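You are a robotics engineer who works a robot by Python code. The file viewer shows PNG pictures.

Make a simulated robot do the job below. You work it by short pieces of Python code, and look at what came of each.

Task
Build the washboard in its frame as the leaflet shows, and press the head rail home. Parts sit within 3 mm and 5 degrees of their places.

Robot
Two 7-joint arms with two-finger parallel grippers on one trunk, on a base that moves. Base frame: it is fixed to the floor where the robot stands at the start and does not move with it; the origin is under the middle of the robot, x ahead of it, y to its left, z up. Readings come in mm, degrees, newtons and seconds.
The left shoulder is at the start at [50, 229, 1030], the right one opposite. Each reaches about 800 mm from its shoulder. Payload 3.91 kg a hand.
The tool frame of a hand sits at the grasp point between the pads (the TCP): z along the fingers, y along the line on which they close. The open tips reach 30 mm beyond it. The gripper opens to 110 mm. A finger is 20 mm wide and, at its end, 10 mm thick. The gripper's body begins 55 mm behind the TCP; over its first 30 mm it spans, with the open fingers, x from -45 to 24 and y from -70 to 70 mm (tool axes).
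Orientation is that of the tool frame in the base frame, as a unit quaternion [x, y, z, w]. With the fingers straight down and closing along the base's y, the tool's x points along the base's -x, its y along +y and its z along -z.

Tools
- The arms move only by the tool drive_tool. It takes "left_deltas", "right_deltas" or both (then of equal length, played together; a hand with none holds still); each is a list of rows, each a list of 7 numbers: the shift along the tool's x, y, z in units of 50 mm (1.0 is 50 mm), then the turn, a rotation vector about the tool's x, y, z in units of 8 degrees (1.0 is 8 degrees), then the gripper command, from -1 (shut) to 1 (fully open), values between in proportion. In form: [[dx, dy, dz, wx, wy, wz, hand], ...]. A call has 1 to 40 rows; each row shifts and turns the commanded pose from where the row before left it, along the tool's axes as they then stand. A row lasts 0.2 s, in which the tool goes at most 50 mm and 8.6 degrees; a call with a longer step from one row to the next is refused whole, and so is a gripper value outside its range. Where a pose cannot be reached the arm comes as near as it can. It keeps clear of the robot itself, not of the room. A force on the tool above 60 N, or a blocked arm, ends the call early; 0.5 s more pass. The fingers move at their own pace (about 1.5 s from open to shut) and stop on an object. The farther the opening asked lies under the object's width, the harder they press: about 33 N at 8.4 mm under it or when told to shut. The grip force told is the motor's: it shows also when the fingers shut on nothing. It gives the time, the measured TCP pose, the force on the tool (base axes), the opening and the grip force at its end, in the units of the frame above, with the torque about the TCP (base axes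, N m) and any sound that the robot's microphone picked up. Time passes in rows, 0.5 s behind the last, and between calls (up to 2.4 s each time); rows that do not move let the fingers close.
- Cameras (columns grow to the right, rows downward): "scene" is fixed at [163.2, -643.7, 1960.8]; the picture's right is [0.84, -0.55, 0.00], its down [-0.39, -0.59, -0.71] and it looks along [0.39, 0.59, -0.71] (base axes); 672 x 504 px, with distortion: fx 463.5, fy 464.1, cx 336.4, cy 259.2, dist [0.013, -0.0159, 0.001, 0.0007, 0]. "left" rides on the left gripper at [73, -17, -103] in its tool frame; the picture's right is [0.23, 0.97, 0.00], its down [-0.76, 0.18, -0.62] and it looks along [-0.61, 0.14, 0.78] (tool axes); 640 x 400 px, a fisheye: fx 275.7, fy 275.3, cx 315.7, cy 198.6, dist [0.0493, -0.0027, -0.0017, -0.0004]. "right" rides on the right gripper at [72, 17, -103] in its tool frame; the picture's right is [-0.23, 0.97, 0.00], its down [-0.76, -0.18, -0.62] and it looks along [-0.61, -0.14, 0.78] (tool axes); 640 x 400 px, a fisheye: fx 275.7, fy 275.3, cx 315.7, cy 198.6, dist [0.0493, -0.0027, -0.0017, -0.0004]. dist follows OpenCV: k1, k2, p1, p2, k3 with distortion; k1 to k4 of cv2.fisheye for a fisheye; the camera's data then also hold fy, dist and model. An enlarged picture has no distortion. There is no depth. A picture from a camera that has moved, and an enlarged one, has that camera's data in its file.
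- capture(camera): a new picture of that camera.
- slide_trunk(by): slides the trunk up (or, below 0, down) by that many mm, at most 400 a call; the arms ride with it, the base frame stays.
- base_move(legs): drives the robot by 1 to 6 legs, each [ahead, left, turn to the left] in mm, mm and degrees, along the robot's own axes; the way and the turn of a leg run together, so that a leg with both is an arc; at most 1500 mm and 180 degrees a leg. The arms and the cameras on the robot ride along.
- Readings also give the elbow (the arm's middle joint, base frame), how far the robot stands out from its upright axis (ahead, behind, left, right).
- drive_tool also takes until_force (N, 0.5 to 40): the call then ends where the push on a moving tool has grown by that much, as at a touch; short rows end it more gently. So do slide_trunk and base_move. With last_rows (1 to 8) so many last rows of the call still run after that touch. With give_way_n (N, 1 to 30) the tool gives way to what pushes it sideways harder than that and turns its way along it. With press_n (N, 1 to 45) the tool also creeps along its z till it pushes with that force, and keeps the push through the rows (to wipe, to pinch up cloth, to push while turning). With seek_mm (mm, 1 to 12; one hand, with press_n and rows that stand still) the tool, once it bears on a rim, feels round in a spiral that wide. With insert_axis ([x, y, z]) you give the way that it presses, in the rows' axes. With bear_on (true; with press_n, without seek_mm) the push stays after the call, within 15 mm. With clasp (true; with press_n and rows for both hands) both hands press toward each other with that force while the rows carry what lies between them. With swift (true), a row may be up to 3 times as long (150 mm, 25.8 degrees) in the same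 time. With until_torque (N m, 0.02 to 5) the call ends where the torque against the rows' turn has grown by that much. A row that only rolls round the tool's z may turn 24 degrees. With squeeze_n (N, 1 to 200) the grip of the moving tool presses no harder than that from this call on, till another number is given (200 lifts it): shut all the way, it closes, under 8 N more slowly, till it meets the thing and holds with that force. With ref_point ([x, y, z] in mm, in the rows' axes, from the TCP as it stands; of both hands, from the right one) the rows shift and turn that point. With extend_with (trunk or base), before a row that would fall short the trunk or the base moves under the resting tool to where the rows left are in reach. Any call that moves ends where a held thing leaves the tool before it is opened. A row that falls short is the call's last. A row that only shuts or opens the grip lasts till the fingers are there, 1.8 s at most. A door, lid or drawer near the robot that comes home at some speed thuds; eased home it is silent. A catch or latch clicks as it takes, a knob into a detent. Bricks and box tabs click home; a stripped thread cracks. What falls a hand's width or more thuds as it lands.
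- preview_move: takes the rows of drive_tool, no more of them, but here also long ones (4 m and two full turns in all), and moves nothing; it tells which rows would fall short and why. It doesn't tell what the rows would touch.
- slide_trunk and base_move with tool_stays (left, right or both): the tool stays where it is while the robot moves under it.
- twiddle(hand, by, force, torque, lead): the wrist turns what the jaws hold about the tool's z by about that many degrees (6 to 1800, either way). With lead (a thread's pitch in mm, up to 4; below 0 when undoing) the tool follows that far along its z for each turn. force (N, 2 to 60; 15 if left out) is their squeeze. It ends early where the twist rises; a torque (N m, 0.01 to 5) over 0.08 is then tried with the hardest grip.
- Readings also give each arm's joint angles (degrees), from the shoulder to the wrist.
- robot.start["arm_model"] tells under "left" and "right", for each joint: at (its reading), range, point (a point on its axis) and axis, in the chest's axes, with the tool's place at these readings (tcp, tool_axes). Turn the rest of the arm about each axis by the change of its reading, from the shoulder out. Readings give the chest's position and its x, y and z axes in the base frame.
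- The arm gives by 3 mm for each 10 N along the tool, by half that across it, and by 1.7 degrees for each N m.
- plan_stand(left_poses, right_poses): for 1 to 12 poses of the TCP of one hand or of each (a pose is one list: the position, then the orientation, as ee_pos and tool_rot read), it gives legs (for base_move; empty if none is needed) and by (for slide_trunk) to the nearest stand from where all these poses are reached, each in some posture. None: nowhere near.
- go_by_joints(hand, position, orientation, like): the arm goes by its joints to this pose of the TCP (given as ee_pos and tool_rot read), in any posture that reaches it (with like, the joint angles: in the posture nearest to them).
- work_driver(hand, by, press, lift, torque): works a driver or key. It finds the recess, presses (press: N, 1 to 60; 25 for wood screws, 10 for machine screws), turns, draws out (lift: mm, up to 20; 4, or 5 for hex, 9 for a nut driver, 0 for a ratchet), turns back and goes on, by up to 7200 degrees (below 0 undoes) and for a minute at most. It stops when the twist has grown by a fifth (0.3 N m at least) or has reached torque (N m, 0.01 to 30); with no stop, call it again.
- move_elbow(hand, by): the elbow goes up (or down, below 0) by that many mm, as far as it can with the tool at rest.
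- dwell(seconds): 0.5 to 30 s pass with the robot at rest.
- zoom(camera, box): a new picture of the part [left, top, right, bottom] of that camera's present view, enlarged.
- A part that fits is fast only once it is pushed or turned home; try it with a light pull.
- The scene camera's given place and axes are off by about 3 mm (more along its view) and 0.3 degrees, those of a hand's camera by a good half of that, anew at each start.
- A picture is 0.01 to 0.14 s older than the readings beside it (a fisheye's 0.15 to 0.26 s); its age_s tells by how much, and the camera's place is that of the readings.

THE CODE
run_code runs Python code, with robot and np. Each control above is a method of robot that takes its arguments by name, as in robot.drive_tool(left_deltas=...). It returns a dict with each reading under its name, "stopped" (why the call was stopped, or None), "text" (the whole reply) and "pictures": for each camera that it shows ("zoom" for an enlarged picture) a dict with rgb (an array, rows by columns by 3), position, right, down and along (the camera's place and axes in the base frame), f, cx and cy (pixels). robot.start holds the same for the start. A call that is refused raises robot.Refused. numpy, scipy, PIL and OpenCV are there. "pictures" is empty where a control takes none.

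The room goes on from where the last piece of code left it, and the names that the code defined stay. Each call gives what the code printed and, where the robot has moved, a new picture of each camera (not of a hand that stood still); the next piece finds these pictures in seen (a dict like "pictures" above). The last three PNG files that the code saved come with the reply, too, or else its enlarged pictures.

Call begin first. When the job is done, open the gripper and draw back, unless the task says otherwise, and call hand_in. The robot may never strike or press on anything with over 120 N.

Request:
begin()

```text
The code runs in /workdir/runs/start0.
t: 0.0
left_ee_pos: [400.4, 114.5, 1061.2]
left_tool_rot: [-0.001, 1.0, 0.001, 0.0]
left_force: [0.3, 0.9, -0.3]
left_wrist_torque: [0.0, 0.0, 0.02]
left_grip_width: 109.8
left_grip_force: 0.1
left_joint angles: [110.5, 31.4, -74.6, 98.2, -67.4, 112.1, -106.2]
left_elbow: [306.1, 377.4, 1132.7]
right_ee_pos: [305.1, -176.2, 1110.6]
right_tool_rot: [0.0, 1.0, 0.0, 0.0]
right_force: [-0.2, -0.1, -0.6]
right_wrist_torque: [-0.04, -0.01, 0.01]
right_grip_width: 109.9
right_grip_force: 0.1
right_joint angles: [123.0, 45.0, -73.3, 111.6, -49.9, 115.2, -100.5]
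right_elbow: [239.6, -431.4, 1161.7]
trunk travel left (down, up): [-250.0, 253.0]
robot x, y, heading: [-2.8, -0.8, -0.1]
stands out: [446.0, 295.0, 440.0, 500.0]
chest position: [0.6, 0.7, 1030.2]
chest axes: [[1.0, 0.0, 0.0], [0.0, 1.0, 0.0], [0.0, 0.0, 1.0]]
at 0 s; pictures: scene, right, left
```

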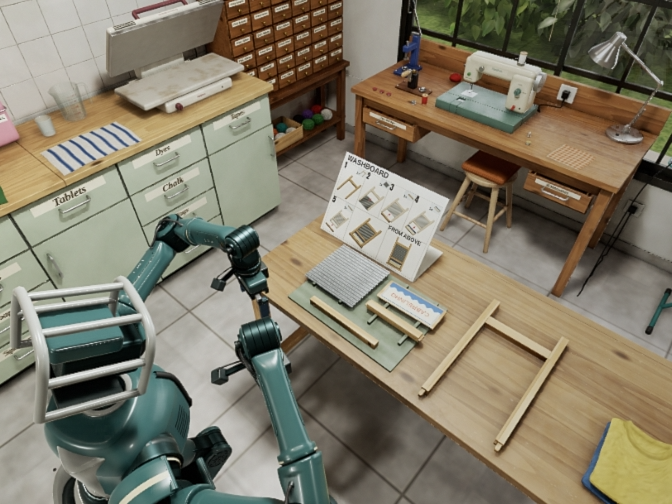

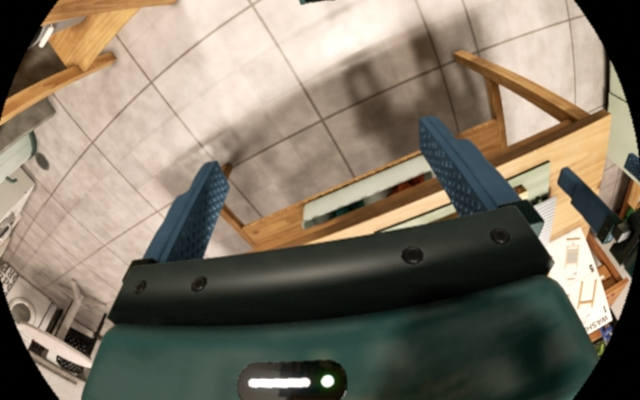

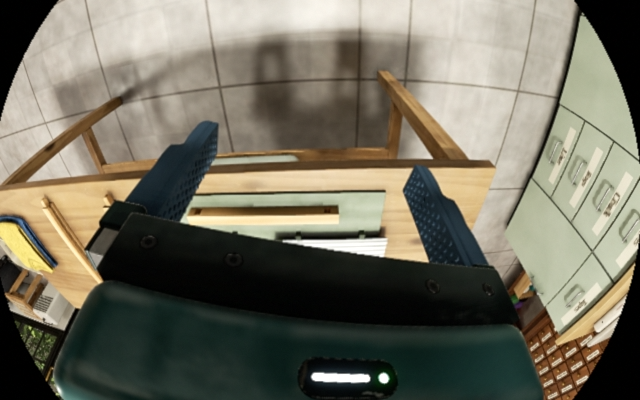

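```python
import numpy as np
from PIL import Image
def save(p,name):
    Image.fromarray(p['rgb']).save(name)
r=robot.zoom(camera='scene',box=[315,145,455,285]); save(r['pictures']['zoom'],'a.png'); print(r['text'])
r=robot.zoom(camera='scene',box=[280,235,460,375]); save(r['pictures']['zoom'],'b.png')
r=robot.zoom(camera='scene',box=[400,285,590,460]); save(r['pictures']['zoom'],'c.png')
print({k:v for k,v in r['pictures']['zoom'].items() if k!='rgb'}, r['pictures']['zoom']['rgb'].shape)
print(robot.start.keys())
print(robot.start['arm_model'])
```

```text
3.62 times; it has an f, cx and cy of its own
{'position': array([ 163.2, -643.7, 1960.8]), 'right': array([ 0.8375, -0.5465,  0.    ]), 'down': array([-0.3871, -0.5932, -0.7058]), 'along': array([ 0.3857,  0.5911, -0.7084]), 'f': 1344.1, 'cx': -122.3, 'cy': -74.1, 'age_s': 0.088} (506, 672, 3)
dict_keys(['stopped', 'text', 't', 'left_ee_pos', 'left_tool_rot', 'left_force', 'left_wrist_torque', 'left_grip_width', 'left_grip_force', 'left_joint angles', 'left_elbow', 'right_ee_pos', 'right_tool_rot', 'right_force', 'right_wrist_torque', 'right_grip_width', 'right_grip_force', 'right_joint angles', 'right_elbow', 'trunk travel left (down, up)', 'robot x, y, heading', 'stands out', 'chest position', 'chest axes', 'pictures', 'arm_model'])
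{'left': {'at': [110.47, 31.41, -74.65, 98.2, -67.44, 112.13, -106.24], 'range': [[-66.0, 170.0], [-23.0, 147.0], [-147.0, 147.0], [2.0, 144.0], [-164.0, 164.0], [-115.0, 115.0], [-172.0, 172.0]], 'point': [[50.0, 164.6, 0.0], [50.0, 229.0, 0.0], [124.4, 277.5, 27.8], [305.4, 374.1, 101.0], [347.3, 296.7, 144.3], [400.4, 115.4, 221.1], [400.5, 115.4, 166.1]], 'axis': [[0.0, -1.0, 0.0], [-0.3496, 0.0, 0.9369], [-0.7996, -0.5211, -0.2984], [0.4664, -0.226, -0.8552], [-0.2603, 0.889, -0.3768], [0.9597, 0.2812, 0.0005], [-0.0005, 0.0, 1.0]], 'slides': [False, False, False, False, False, False, False], 'tcp': [400.5, 115.4, 31.1], 'tool_axes': [[-1.0, -0.0015, -0.0005], [-0.0015, 1.0, 0.0], [0.0005, 0.0, -1.0]]}, 'right': {'at': [123.01, 45.02, -73.31, 111.62, -49.92, 115.16, -100.46], 'range': [[-66.0, 170.0], [-23.0, 147.0], [-147.0, 147.0], [2.0, 144.0], [-164.0, 164.0], [-115.0, 115.0], [-172.0, 172.0]], 'point': [[50.0, -164.6, 0.0], [50.0, -229.0, 0.0], [105.1, -294.8, 35.8], [242.0, -434.8, 131.6], [271.8, -357.5, 184.0], [305.4, -175.9, 270.8], [305.4, -175.9, 215.8]], 'axis': [[0.0, -1.0, 0.0], [0.5447, 0.0, -0.8386], [0.5927, -0.7074, 0.385], [-0.6922, -0.203, 0.6926], [0.1645, 0.89, 0.4252], [-0.9834, 0.1817, 0.0], [0.0, 0.0001, -1.0]], 'slides': [False, False, False, False, False, False, False], 'tcp': [305.4, -175.9, 80.8], 'tool_axes': [[-1.0, 0.0001, 0.0], [0.0001, 1.0, 0.0001], [0.0, 0.0001, -1.0]]}}
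at 0 s; pictures: a.png, b.png, c.png
```

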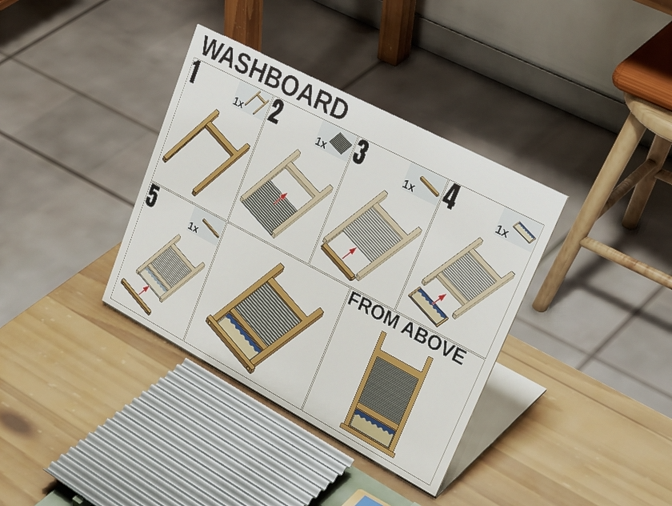

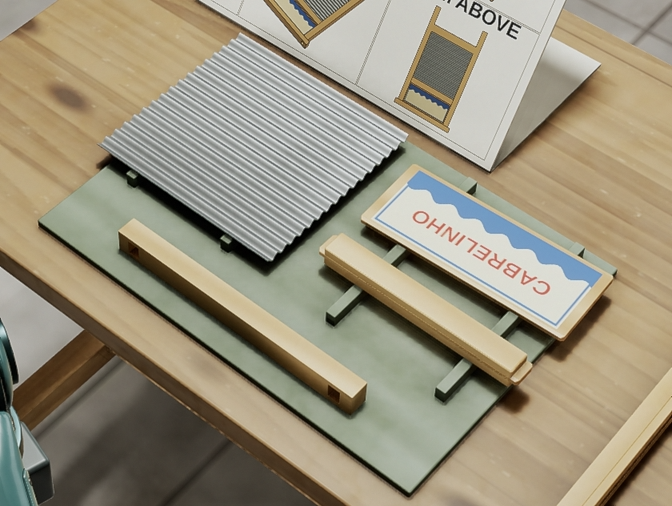

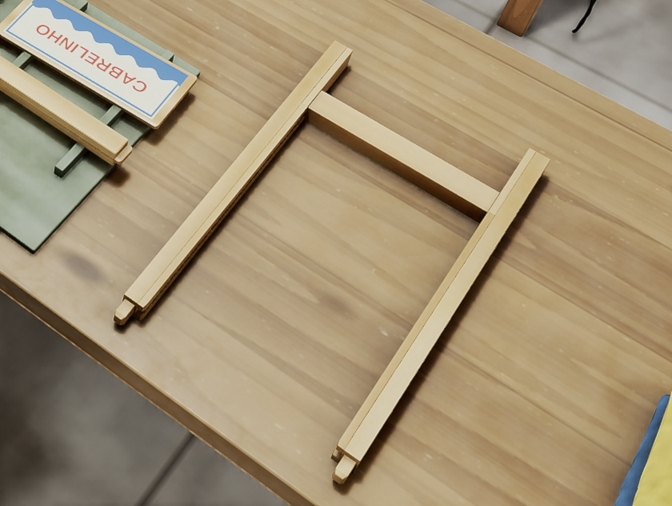

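```python
def zz(cam,box,name,scale=1.5):
    r=robot.zoom(camera=cam,box=box); p=r['pictures']['zoom']
    im=Image.fromarray(p['rgb']); 
    if scale!=1: im=im.resize((int(im.width*scale),int(im.height*scale)),Image.LANCZOS)
    im.save(name); return p
zz('scene',[322,155,392,215],'a.png',2)
zz('scene',[372,175,448,240],'b.png',2)
zz('scene',[320,200,425,280],'c.png',2)
```

```text
at 0 s; pictures: a.png, b.png, c.png
```

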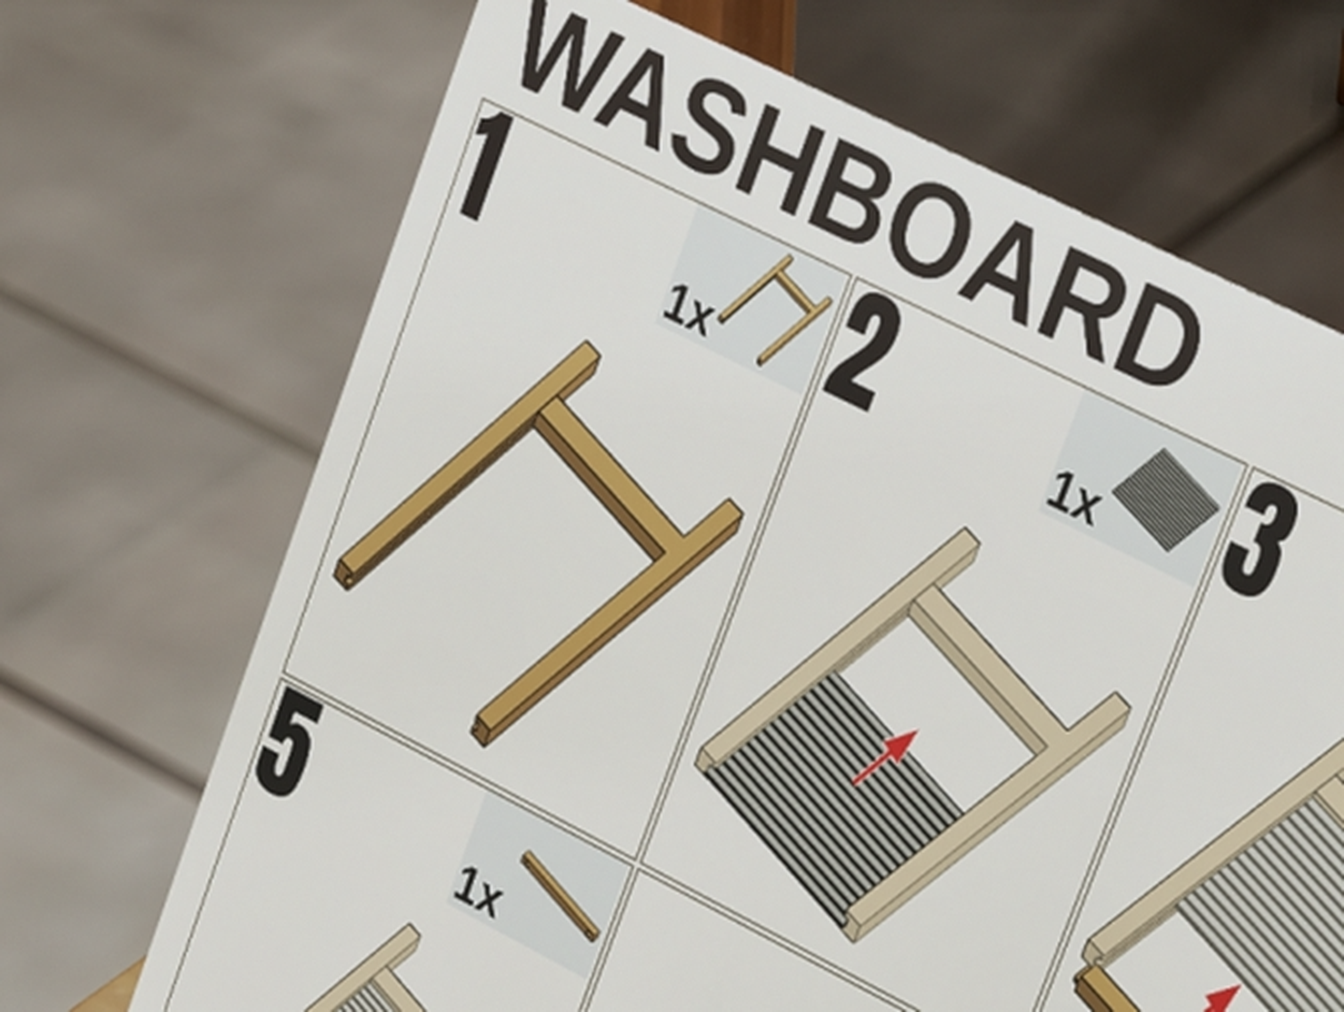

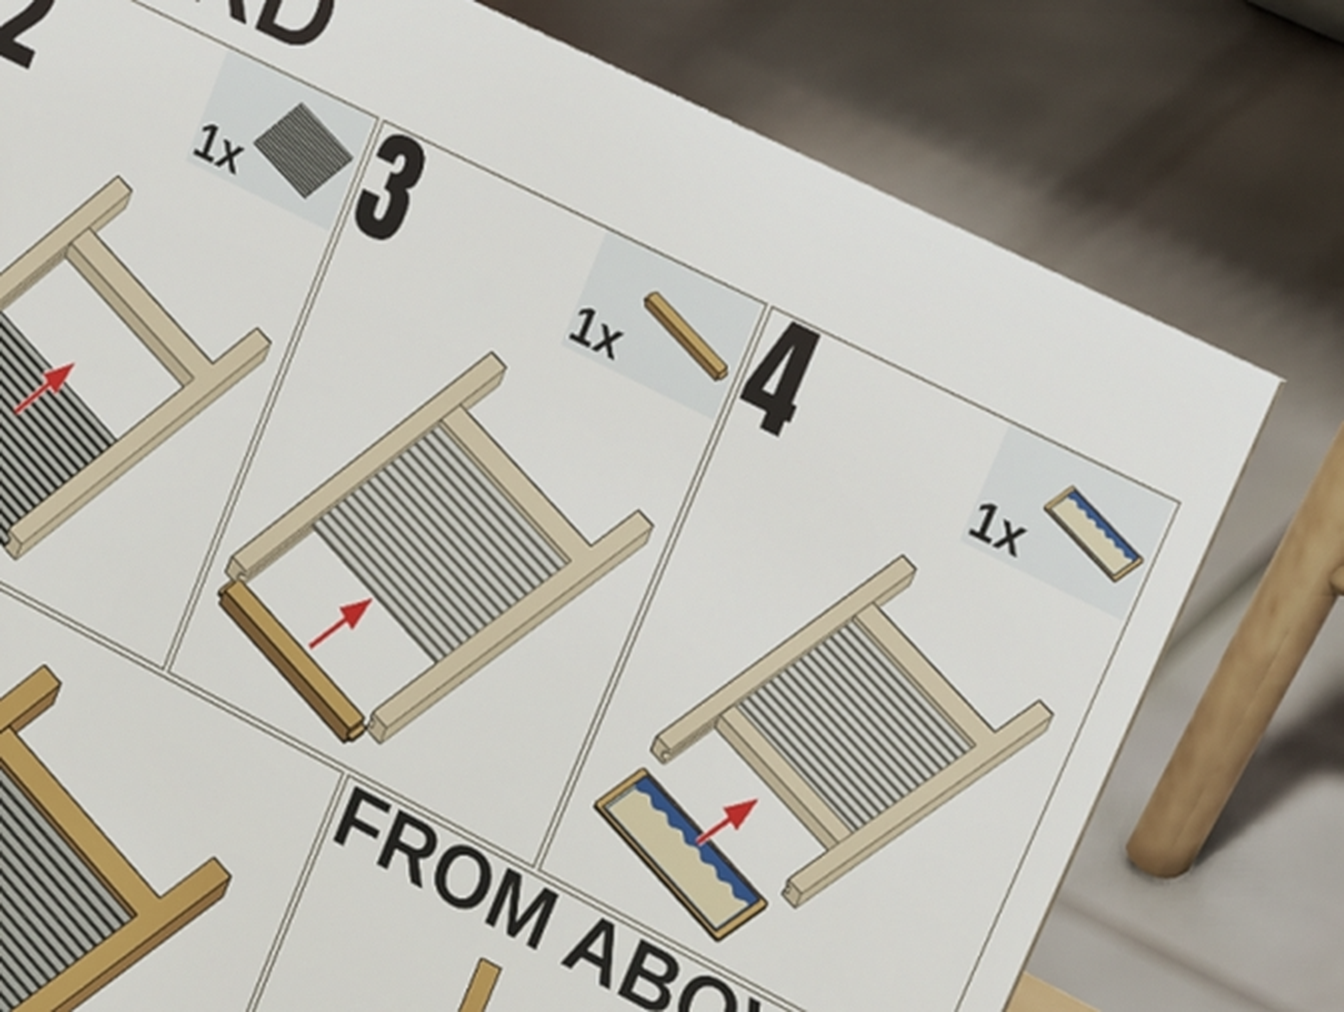

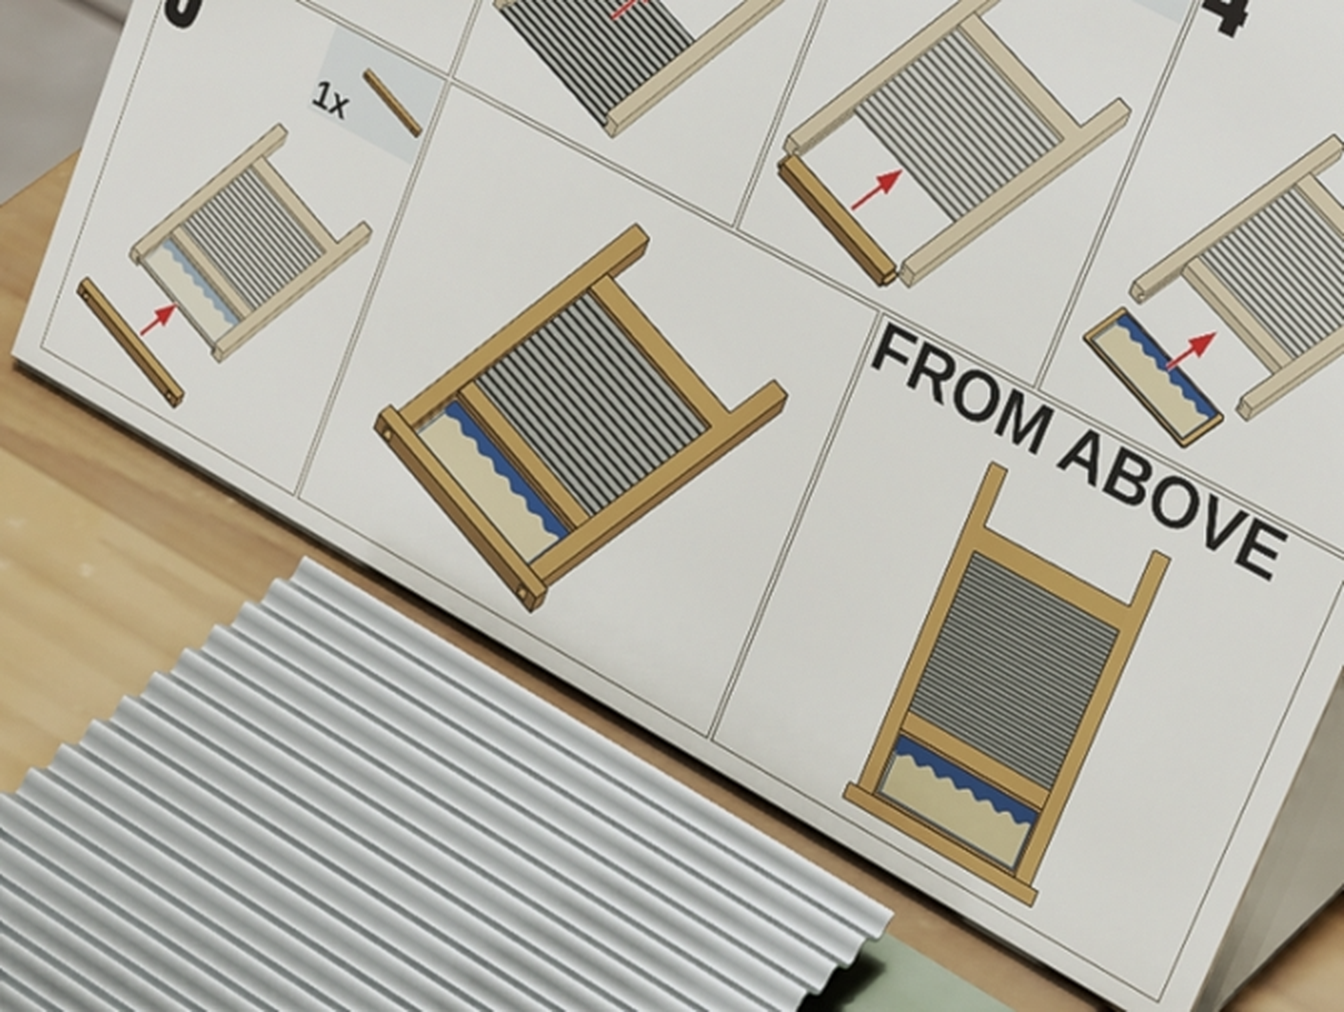

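```python
pa=zz('scene',[408,365,458,405],'a.png',1.5)
pb=zz('scene',[478,415,528,455],'b.png',1.5)
pc=zz('scene',[355,275,455,355],'c.png',2)
for k,p in robot.start['pictures'].items(): print(k,{a:b for a,b in p.items() if a!='rgb'})
```

```text
scene {'position': array([ 163.2, -643.7, 1960.8]), 'right': array([ 0.8375, -0.5465,  0.    ]), 'down': array([-0.3871, -0.5932, -0.7058]), 'along': array([ 0.3857,  0.5911, -0.7084]), 'f': 463.5, 'cx': 336.4, 'cy': 259.2, 'fy': 464.1, 'dist': array([ 0.013 , -0.0159,  0.001 ,  0.0007,  0.    ]), 'model': 'radial', 'age_s': 0.088}
right {'position': array([ 232.7, -159.9, 1214.5]), 'right': array([2.263e-01, 9.740e-01, 7.000e-04]), 'down': array([ 0.7619, -0.1775,  0.6229]), 'along': array([ 0.6069, -0.1404, -0.7823]), 'f': 275.7, 'cx': 315.7, 'cy': 198.6, 'fy': 275.3, 'dist': array([ 0.0493, -0.0027, -0.0017, -0.0004]), 'model': 'fisheye', 'age_s': 0.226}
left {'position': array([ 327.3,   98.1, 1163.7]), 'right': array([-0.2291,  0.9734, -0.0011]), 'down': array([0.7607, 0.1798, 0.6236]), 'along': array([ 0.6073,  0.142 , -0.7817]), 'f': 275.7, 'cx': 315.7, 'cy': 198.6, 'fy': 275.3, 'dist': array([ 0.0493, -0.0027, -0.0017, -0.0004]), 'model': 'fisheye', 'age_s': 0.212}
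at 0 s; pictures: a.png, b.png, c.png
```

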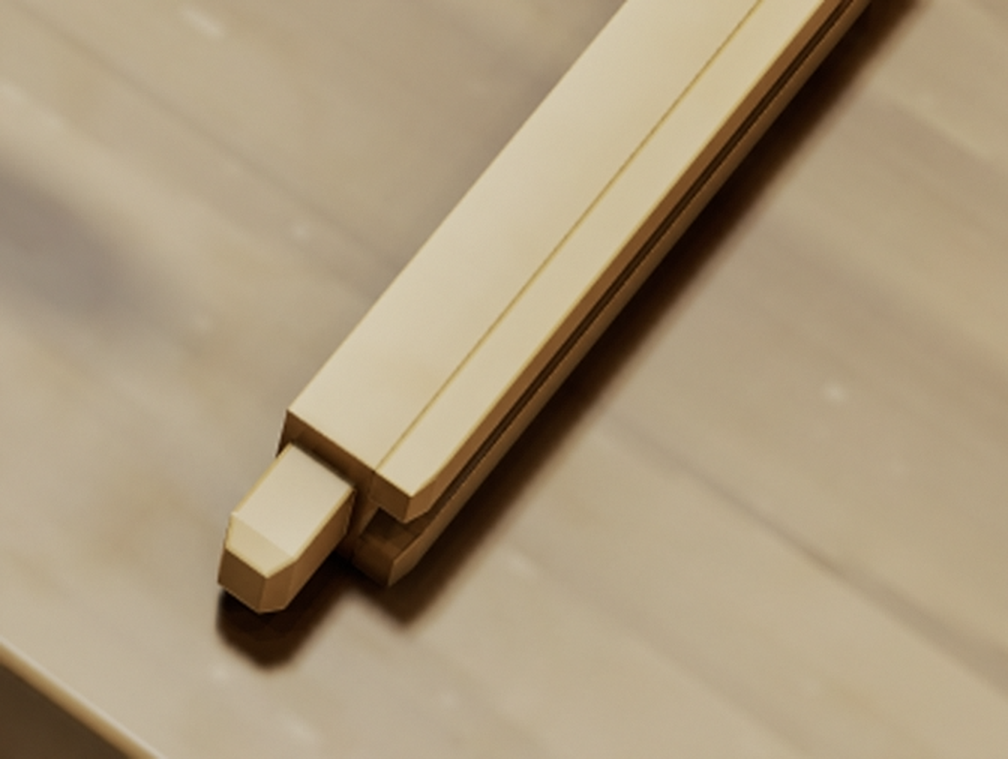

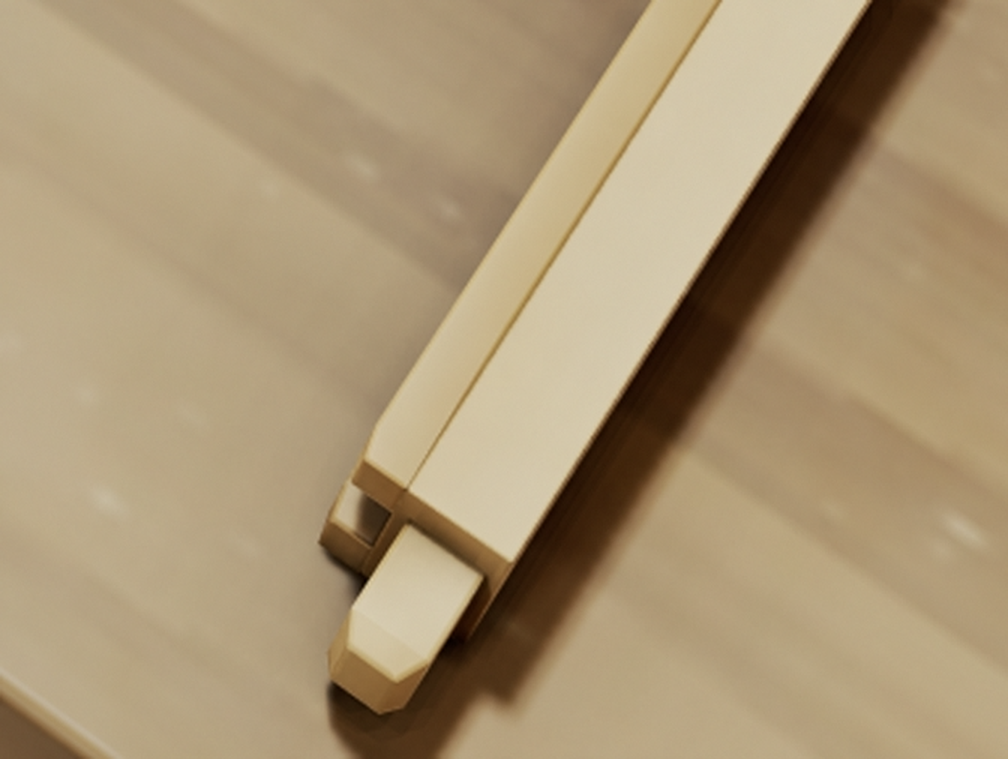

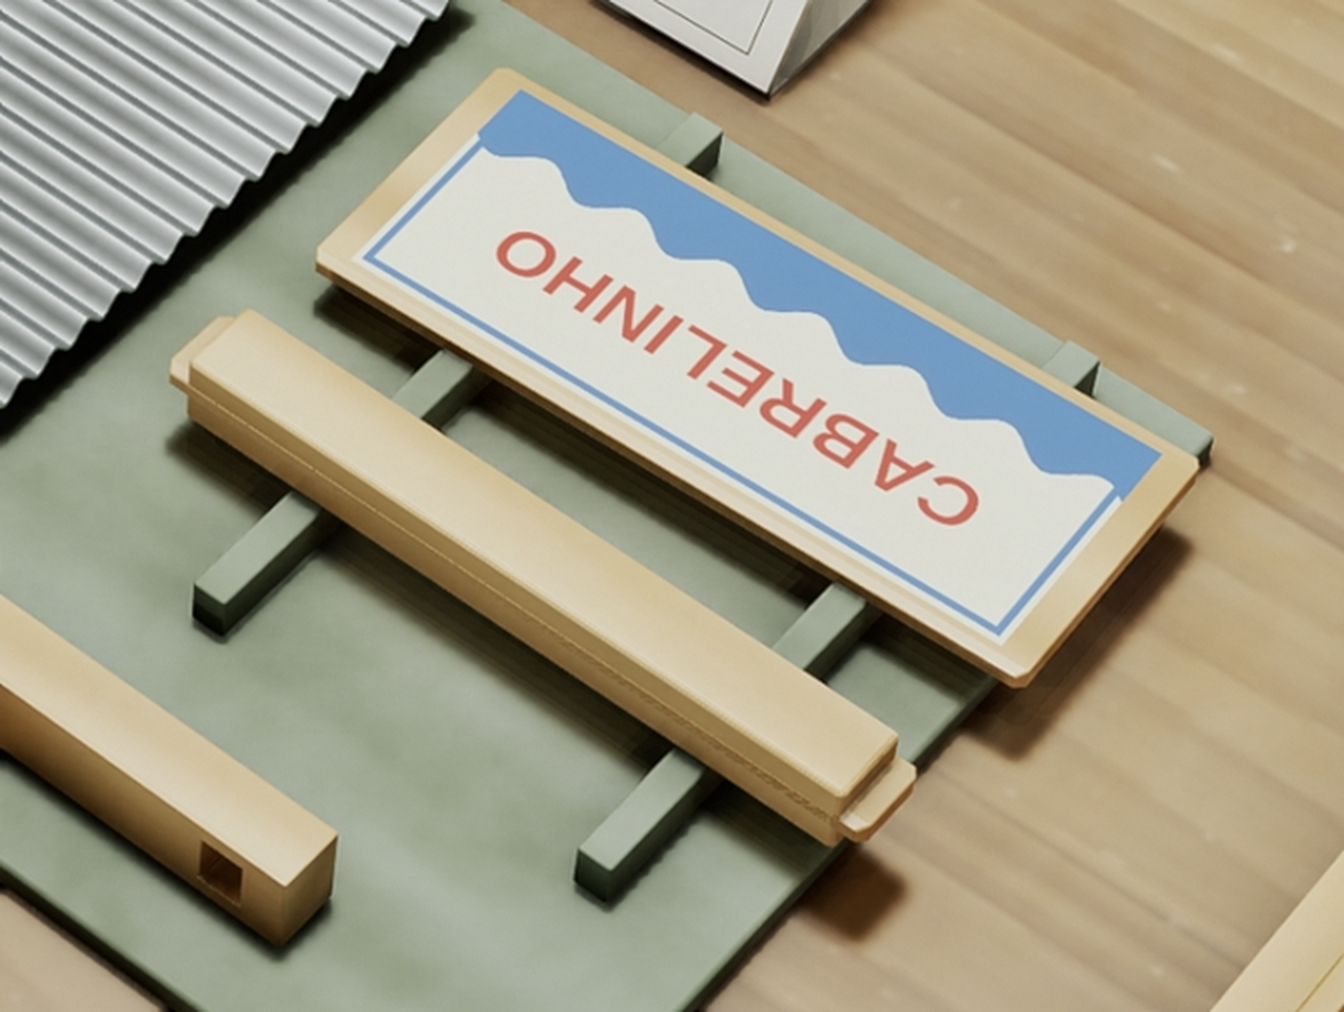

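```python
import cv2
from scipy.spatial.transform import Rotation as Rot
np.set_printoptions(precision=1,suppress=True)
def ray(p,u,v):
    model=p.get('model')
    if model=='fisheye':
        K=np.array([[p['f'],0,p['cx']],[0,p['fy'],p['cy']],[0,0,1.]])
        xd=(u-p['cx'])/p['f']; yd=(v-p['cy'])/p['fy']; td=np.hypot(xd,yd); t=td; k=p['dist']
        for i in range(30):
            t=td/(1+k[0]*t**2+k[1]*t**4+k[2]*t**6+k[3]*t**8)
        d=np.array([np.sin(t)*xd/max(td,1e-9),np.sin(t)*yd/max(td,1e-9),np.cos(t)])
    elif model=='radial':
        K=np.array([[p['f'],0,p['cx']],[0,p['fy'],p['cy']],[0,0,1.]])
        x,y=cv2.undistortPoints(np.array([[[u,v]]],float),K,np.array(p['dist']))[0,0]; d=np.array([x,y,1])
    else:
        d=np.array([(u-p['cx'])/p['f'],(v-p['cy'])/p.get('fy',p['f']),1])
    w=d[0]*p['right']+d[1]*p['down']+d[2]*p['along']
    return np.array(p['position'],float),w/np.linalg.norm(w)
def proj(p,X):
    d=np.array(X,float)-p['position']; x,y,z=d@p['right'],d@p['down'],d@p['along']
    model=p.get('model')
    if model=='fisheye':
        r=np.hypot(x,y); t=np.arctan2(r,z); k=p['dist']; td=t*(1+k[0]*t**2+k[1]*t**4+k[2]*t**6+k[3]*t**8)
        return np.array([p['cx']+p['f']*td*x/r,p['cy']+p['fy']*td*y/r])
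    if model=='radial':
        K=np.array([[p['f'],0,p['cx']],[0,p['fy'],p['cy']],[0,0,1.]])
        return cv2.projectPoints(np.array([[x,y,z]]),np.zeros(3),np.zeros(3),K,np.array(p['dist']))[0][0,0]
    return np.array([p['cx']+p['f']*x/z,p['cy']+p.get('fy',p['f'])*y/z])
def onz(p,u,v,z,s=1):
    o,d=ray(p,(u+.5)/s-.5,(v+.5)/s-.5); return o+d*(z-o[2])/d[2]
def tri(*obs):
    A=np.zeros((3,3));b=np.zeros(3);rs=[]
    for o_ in obs:
        p,u,v=o_[:3]; s=o_[3] if len(o_)>3 else 1
        o,d=ray(p,(u+.5)/s-.5,(v+.5)/s-.5); M=np.eye(3)-np.outer(d,d); A+=M;b+=M@o; rs.append((o,M))
    X=np.linalg.solve(A,b); return X,[round(float(np.linalg.norm(M@(X-o))),2) for o,M in rs]
S=robot.start['pictures']
print(tri((S['scene'],289,296),(S['left'],385,191)))
pl=zz('left',[170,150,410,270],'a.png',1.5)
pd=zz('scene',[285,280,385,360],'b.png',1.5)
print({a:b for a,b in pl.items() if a!='rgb'})
```

```text
(array([579.2, 282.5, 781.3]), [0.34, 0.34])
{'position': array([ 327.3,   98.1, 1163.7]), 'right': array([-0.2,  1. , -0. ]), 'down': array([0.8, 0.2, 0.6]), 'along': array([ 0.6,  0.1, -0.8]), 'f': 675.1, 'cx': 396.2, 'cy': 288.0, 'age_s': 0.212}
at 0 s; pictures: a.png, b.png
```

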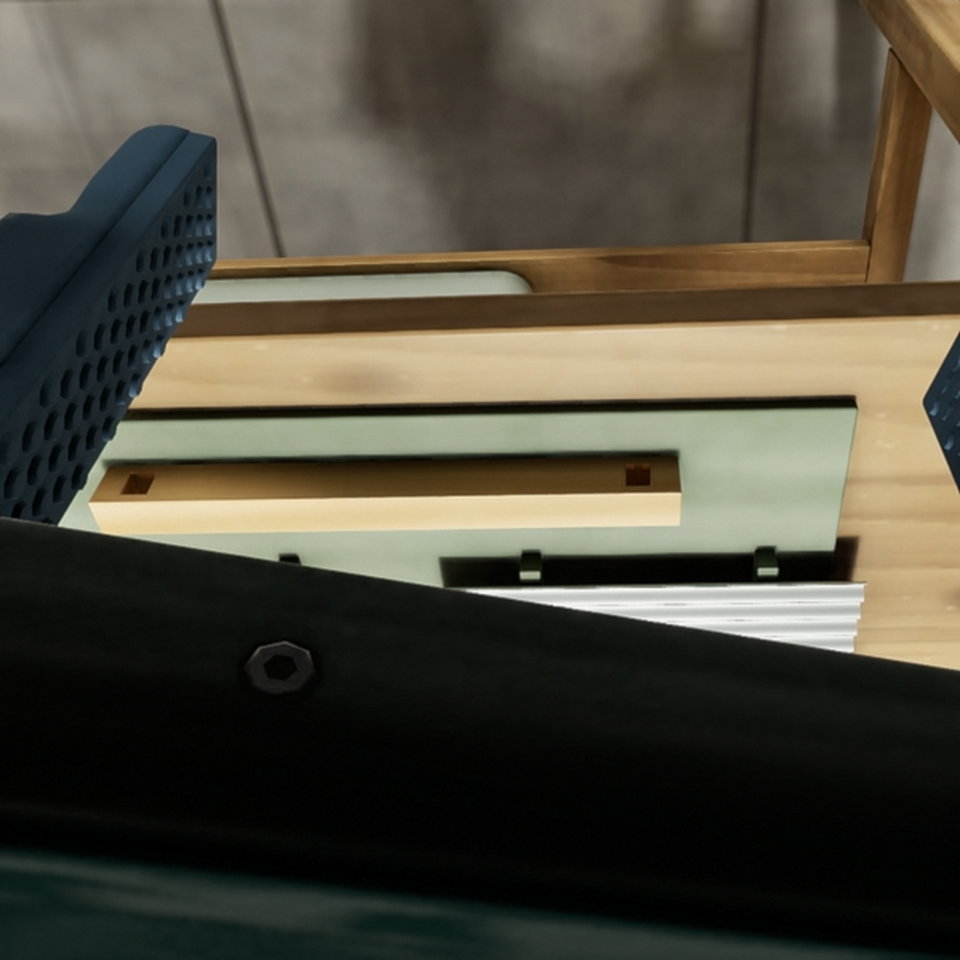

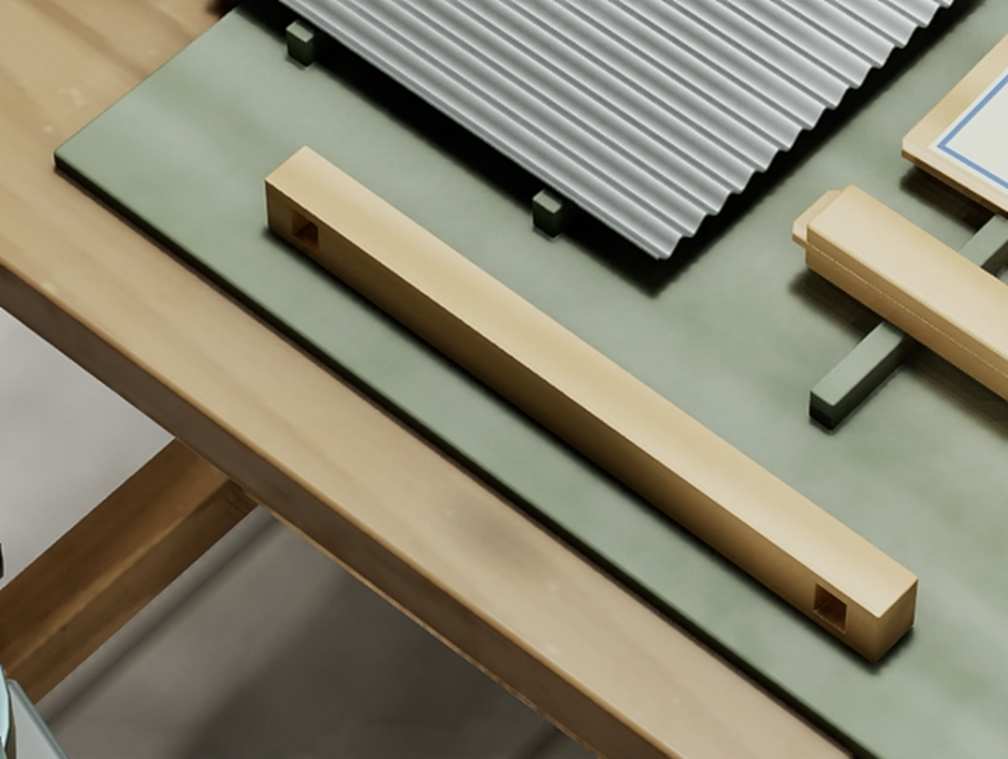

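```python
np.set_printoptions(precision=2,suppress=True)
print('mat corner top',tri((pd,55,153,1.5),(pl,857,408,1.5)))
print('head near-left top',tri((pd,266,180,1.5),(pl,680,491,1.5)))
print('head far-left top',tri((pd,305,147,1.5),(pl,680,525,1.5)))
print('head near-left bottom',tri((pd,268,226,1.5),(pl,678,455,1.5)))
print('head near-right top',tri((pd,879,616,1.5),(pl,89,503,1.5)))
print('head far-right top',tri((pd,918,579,1.5),(pl,101,533,1.5)))
print('head near-right bottom',tri((pd,875,662,1.5),(pl,108,465,1.5)))
sc=S['scene']
for n,(u,v),z in [('sheet nl',(306,275),810),('sheet nr',(353,307),810),('sheet fr',(390,273),810),('sheet fl',(344,245),810),('frame tenon L',(419,393),800),('tenon R',(495,449),800),('far L',(497,301),805),('far R',(565,339),805),('table',(252,262),778),('table front',(500,480),778),('table back',(440,240),778),('table back',(672,345),778),('leaf',(320,229),778),('leaf',(412,282),778),('leaf',(442,252),778),('cloth',(583,478),778),('cloth',(612,420),778)]:
    print(n,onz(sc,u,v,z))
```

```text
mat corner top (array([573.22, 278.8 , 790.9 ]), [1.98, 1.98])
head near-left top (array([615.75, 204.64, 821.72]), [1.37, 1.37])
head far-left top (array([634.1 , 209.53, 823.23]), [2.02, 2.02])
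head near-left bottom (array([615.93, 205.57, 796.09]), [1.21, 1.21])
head near-right top (array([680.96, -53.18, 827.  ]), [0.03, 0.03])
head far-right top (array([698.97, -49.  , 827.37]), [0.01, 0.01])
head near-right bottom (array([680.51, -53.75, 802.18]), [0.58, 0.58])
sheet nl [662.21 309.64 810.  ]
sheet nr [716.94 108.43 810.  ]
sheet fr [906.35 161.47 810.  ]
sheet fl [852.33 362.14 810.  ]
frame tenon L [ 702.28 -231.84  800.  ]
tenon R [ 761.72 -453.27  800.  ]
far L [1122.4  -121.12  805.  ]
far R [1182.14 -335.52  805.  ]
table [546.41 496.64 778.  ]
table front [ 726.61 -509.57  778.  ]
table back [1188.46  215.94  778.  ]
table back [1459.53 -519.3   778.  ]
leaf [843.91 515.15 778.  ]
leaf [964.22 109.14 778.  ]
leaf [1150.79  163.49  778.  ]
cloth [ 900.12 -616.9   778.  ]
cloth [1092.89 -565.09  778.  ]
at 0 s; pictures: none, as the robot has not moved
```

```python
zz('scene',[190,210,310,400],'a.png',1.5)
zz('scene',[100,330,400,504],'b.png',1.5)
zz('scene',[470,290,580,370],'c.png',1.5)
```

```text
at 0 s; pictures: a.png, b.png, c.png
```

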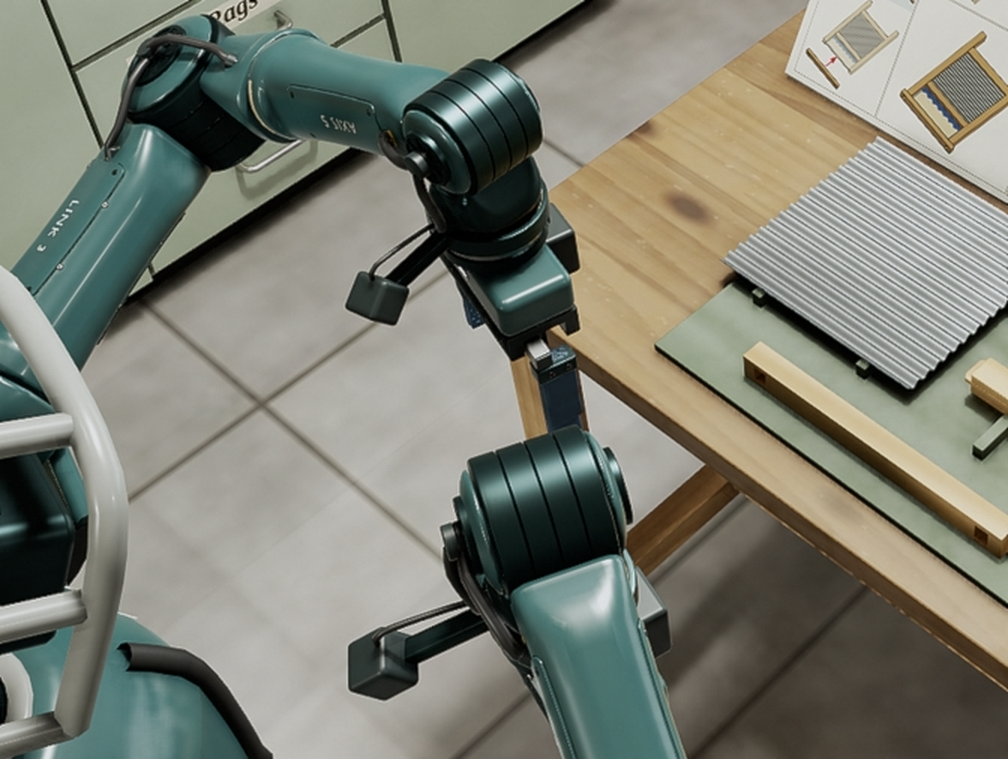

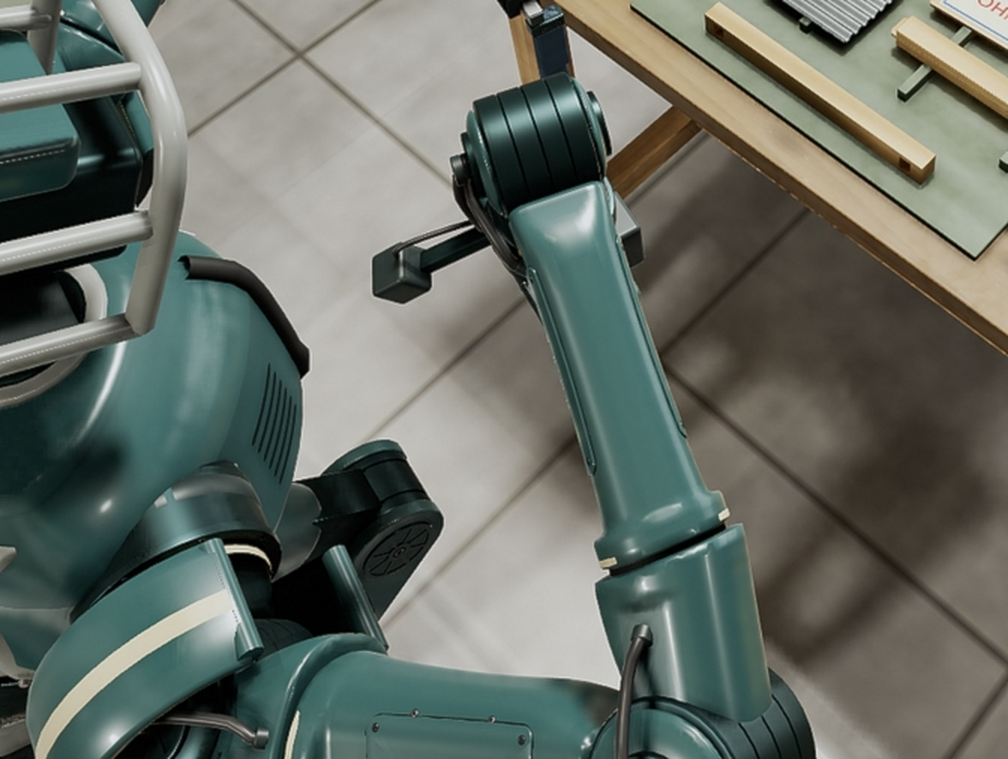

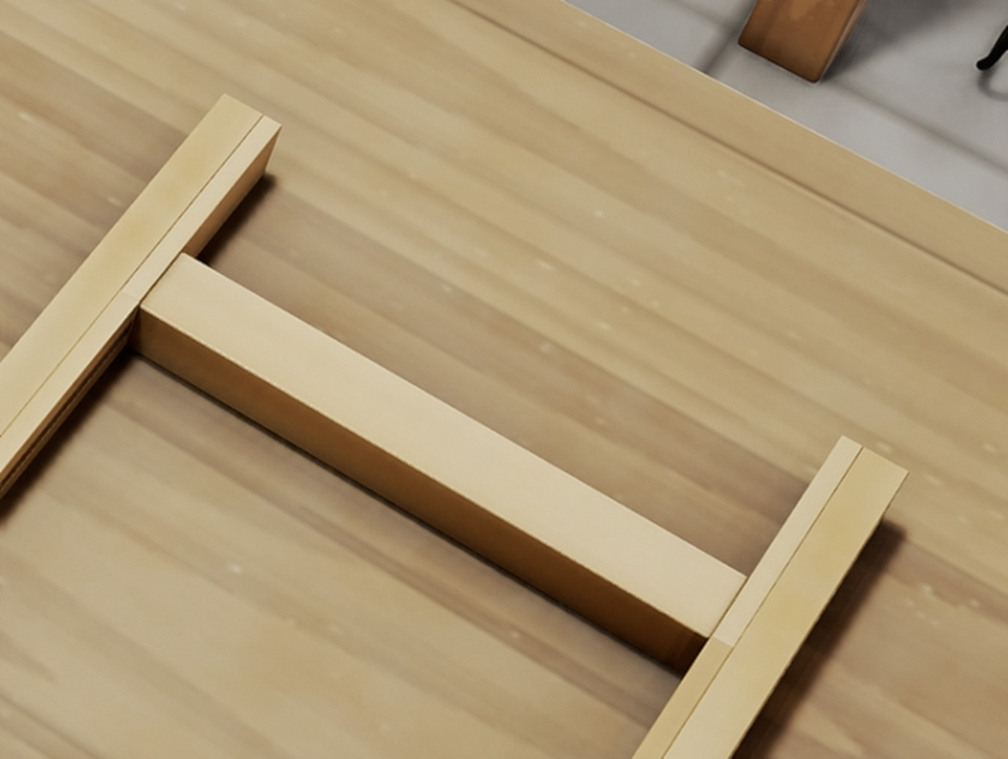

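```python
H=np.radians(15.0)
Rt=Rot.from_euler('z',H).as_matrix()   # table frame -> base
def W(p): return Rt@np.array(p,float)
def T(p): return Rt.T@np.array(p,float)
st=dict(robot.start)
def upd(r):
    for k,v in r.items():
        if k!='pictures': st[k]=v
    return r
def pose(h):
    return T(st[h+'_ee_pos']), Rt.T@Rot.from_quat(st[h+'_tool_rot']).as_matrix()
def show(r=None,hands=('left','right')):
    if r is not None and r.get('stopped'): print('STOPPED:',r['stopped'])
    for h in hands:
        p,R=pose(h)
        print(h,'p',p.round(1),'z',R[:,2].round(3).tolist(),'y',R[:,1].round(3).tolist(),'F',T(st[h+'_force']).round(1),'Tq',T(st[h+'_wrist_torque']).round(2),'w',st[h+'_grip_width'],'gf',st[h+'_grip_force'])
def base_uv():
    x,y,hd=st['robot x, y, heading']; p=T([x,y,0]); return p[0],p[1],hd-15
def base_to(u,v,hd=0,**kw):
    x,y,h0=st['robot x, y, heading']; t=W([u,v,0]); d=Rot.from_euler('z',-h0,degrees=True).apply(t-[x,y,0]); turn=hd+15-h0
    legs=[[float(d[0]),float(d[1]),0.]]
    if abs(turn)>0.7: legs.append([0.,0.,float(turn)])
    r=upd(robot.base_move(legs=legs,**kw)); print('base',np.round(base_uv(),1),r['stopped']); return r
def ori(z,y):
    z=np.array(z,float);z/=np.linalg.norm(z);y=np.array(y,float);y-=z*(y@z);y/=np.linalg.norm(y);return np.column_stack([np.cross(y,z),y,z])
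def Rz(a): return Rot.from_euler('z',a,degrees=True).as_matrix()
def Ry(a): return Rot.from_euler('y',a,degrees=True).as_matrix()
def Rx(a): return Rot.from_euler('x',a,degrees=True).as_matrix()
DOWN=ori([0,0,-1],[0,1,0])
grip={'left':1.0,'right':1.0}
def gv(w): return float(np.clip(w/55.-1,-1,1))
def mkrows(h,wps,n=None,step=30,astep=6,g=None):
    p,R=pose(h); rows=[]; g=grip[h] if g is None else g
    for i,(p1,R1) in enumerate(wps):
        p1=p.copy() if p1 is None else np.array(p1,float); R1=R if R1 is None else R1
        rv=Rot.from_matrix(R.T@R1).as_rotvec()
        m=n[i] if n is not None else max(1,int(np.ceil(max(np.linalg.norm(p1-p)/step,np.degrees(np.linalg.norm(rv))/astep))))
        dp=(p1-p)/m; dR=Rot.from_rotvec(rv/m).as_matrix()
        for k in range(m):
            rows.append([*(R.T@dp/50),*(np.degrees(rv/m)/8),g]); R=R@dR
        p=p1
    return [[float(x) for x in r] for r in rows]
def go(h,p=None,R=None,step=30,astep=6,g=None,hold=0,via=(),quiet=False,**kw):
    if g is not None: grip[h]=g
    rows=mkrows(h,list(via)+[(p,R)],step=step,astep=astep)+[[0,0,0,0,0,0,grip[h]]]*hold
    for i in range(0,len(rows),40):
        r=upd(robot.drive_tool(**{h+'_deltas':rows[i:i+40]},**kw))
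        if r['stopped']: break
    if not quiet: show(r,(h,))
    return r
def pv(h,wps,step=45,astep=8):
    rows=mkrows(h,wps,step=step,astep=astep)
    r=robot.preview_move(**{h+'_deltas':rows}); print(r['text']); return r
r=upd(robot.slide_trunk(by=120)); print(r['text'])
r=base_to(170,-150); print(r['text']); show()
```

```text
t: 2.0
left_ee_pos: [401.6, 115.0, 1180.9]
left_tool_rot: [-0.001, 1.0, 0.001, 0.0]
left_force: [0.6, 0.1, -0.4]
left_wrist_torque: [0.02, 0.0, 0.02]
left_grip_width: 109.8
left_grip_force: 0.1
left_joint angles: [110.6, 31.3, -74.5, 97.9, -67.3, 112.4, -106.3]
left_elbow: [302.7, 372.5, 1250.7]
right_ee_pos: [304.9, -176.9, 1230.7]
right_tool_rot: [0.0, 1.0, 0.0, 0.0]
right_force: [0.5, -0.5, -0.2]
right_wrist_torque: [0.01, 0.0, 0.02]
right_grip_width: 109.9
right_grip_force: 0.2
right_joint angles: [123.1, 44.9, -73.1, 111.3, -49.8, 115.5, -100.4]
right_elbow: [243.4, -435.0, 1279.5]
trunk travel left (down, up): [-370.0, 133.0]
robot x, y, heading: [-2.8, -0.8, -0.1]
stands out: [446.0, 295.0, 440.0, 500.0]
chest position: [1.4, 0.6, 1147.0]
chest axes: [[1.0, 0.0, -0.0001], [0.0, 1.0, 0.0], [0.0001, 0.0, 1.0]]
base [ 173.5 -151.6    0.5] None
t: 4.8
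left_ee_pos: [558.6, 117.7, 1180.7]
left_tool_rot: [-0.135, 0.991, -0.001, 0.0]
left_force: [0.1, 0.6, -0.2]
left_wrist_torque: [-0.02, 0.03, 0.0]
left_grip_width: 109.8
left_grip_force: 0.0
left_joint angles: [110.6, 31.3, -74.5, 97.9, -67.3, 112.4, -106.3]
left_elbow: [400.1, 341.5, 1248.8]
right_ee_pos: [546.0, -188.7, 1230.3]
right_tool_rot: [-0.134, 0.991, 0.0, 0.0]
right_force: [0.2, 0.4, 0.0]
right_wrist_torque: [-0.02, -0.03, 0.03]
right_grip_width: 109.9
right_grip_force: 0.1
right_joint angles: [123.1, 44.8, -73.1, 111.2, -49.8, 115.5, -100.5]
right_elbow: [552.3, -451.8, 1279.6]
trunk travel left (down, up): [-368.0, 135.0]
robot x, y, heading: [206.8, -101.5, 15.5]
stands out: [445.0, 295.0, 440.0, 500.0]
chest position: [203.5, -99.9, 1148.4]
chest axes: [[0.9642, 0.265, 0.0001], [-0.265, 0.9642, 0.0], [-0.0001, -0.0001, 1.0]]
left p [ 570.   -30.9 1180.7] z [-0.0, -0.002, -1.0] y [-0.009, 1.0, -0.002] F [ 0.3  0.6 -0.2] Tq [-0.01  0.03  0.  ] w 109.8 gf 0.0
right p [ 478.6 -323.6 1230.3] z [0.0, 0.0, -1.0] y [-0.007, 1.0, 0.0] F [0.3 0.3 0. ] Tq [-0.03 -0.02  0.03] w 109.9 gf 0.1
at 5 s; pictures: scene, right, left
```

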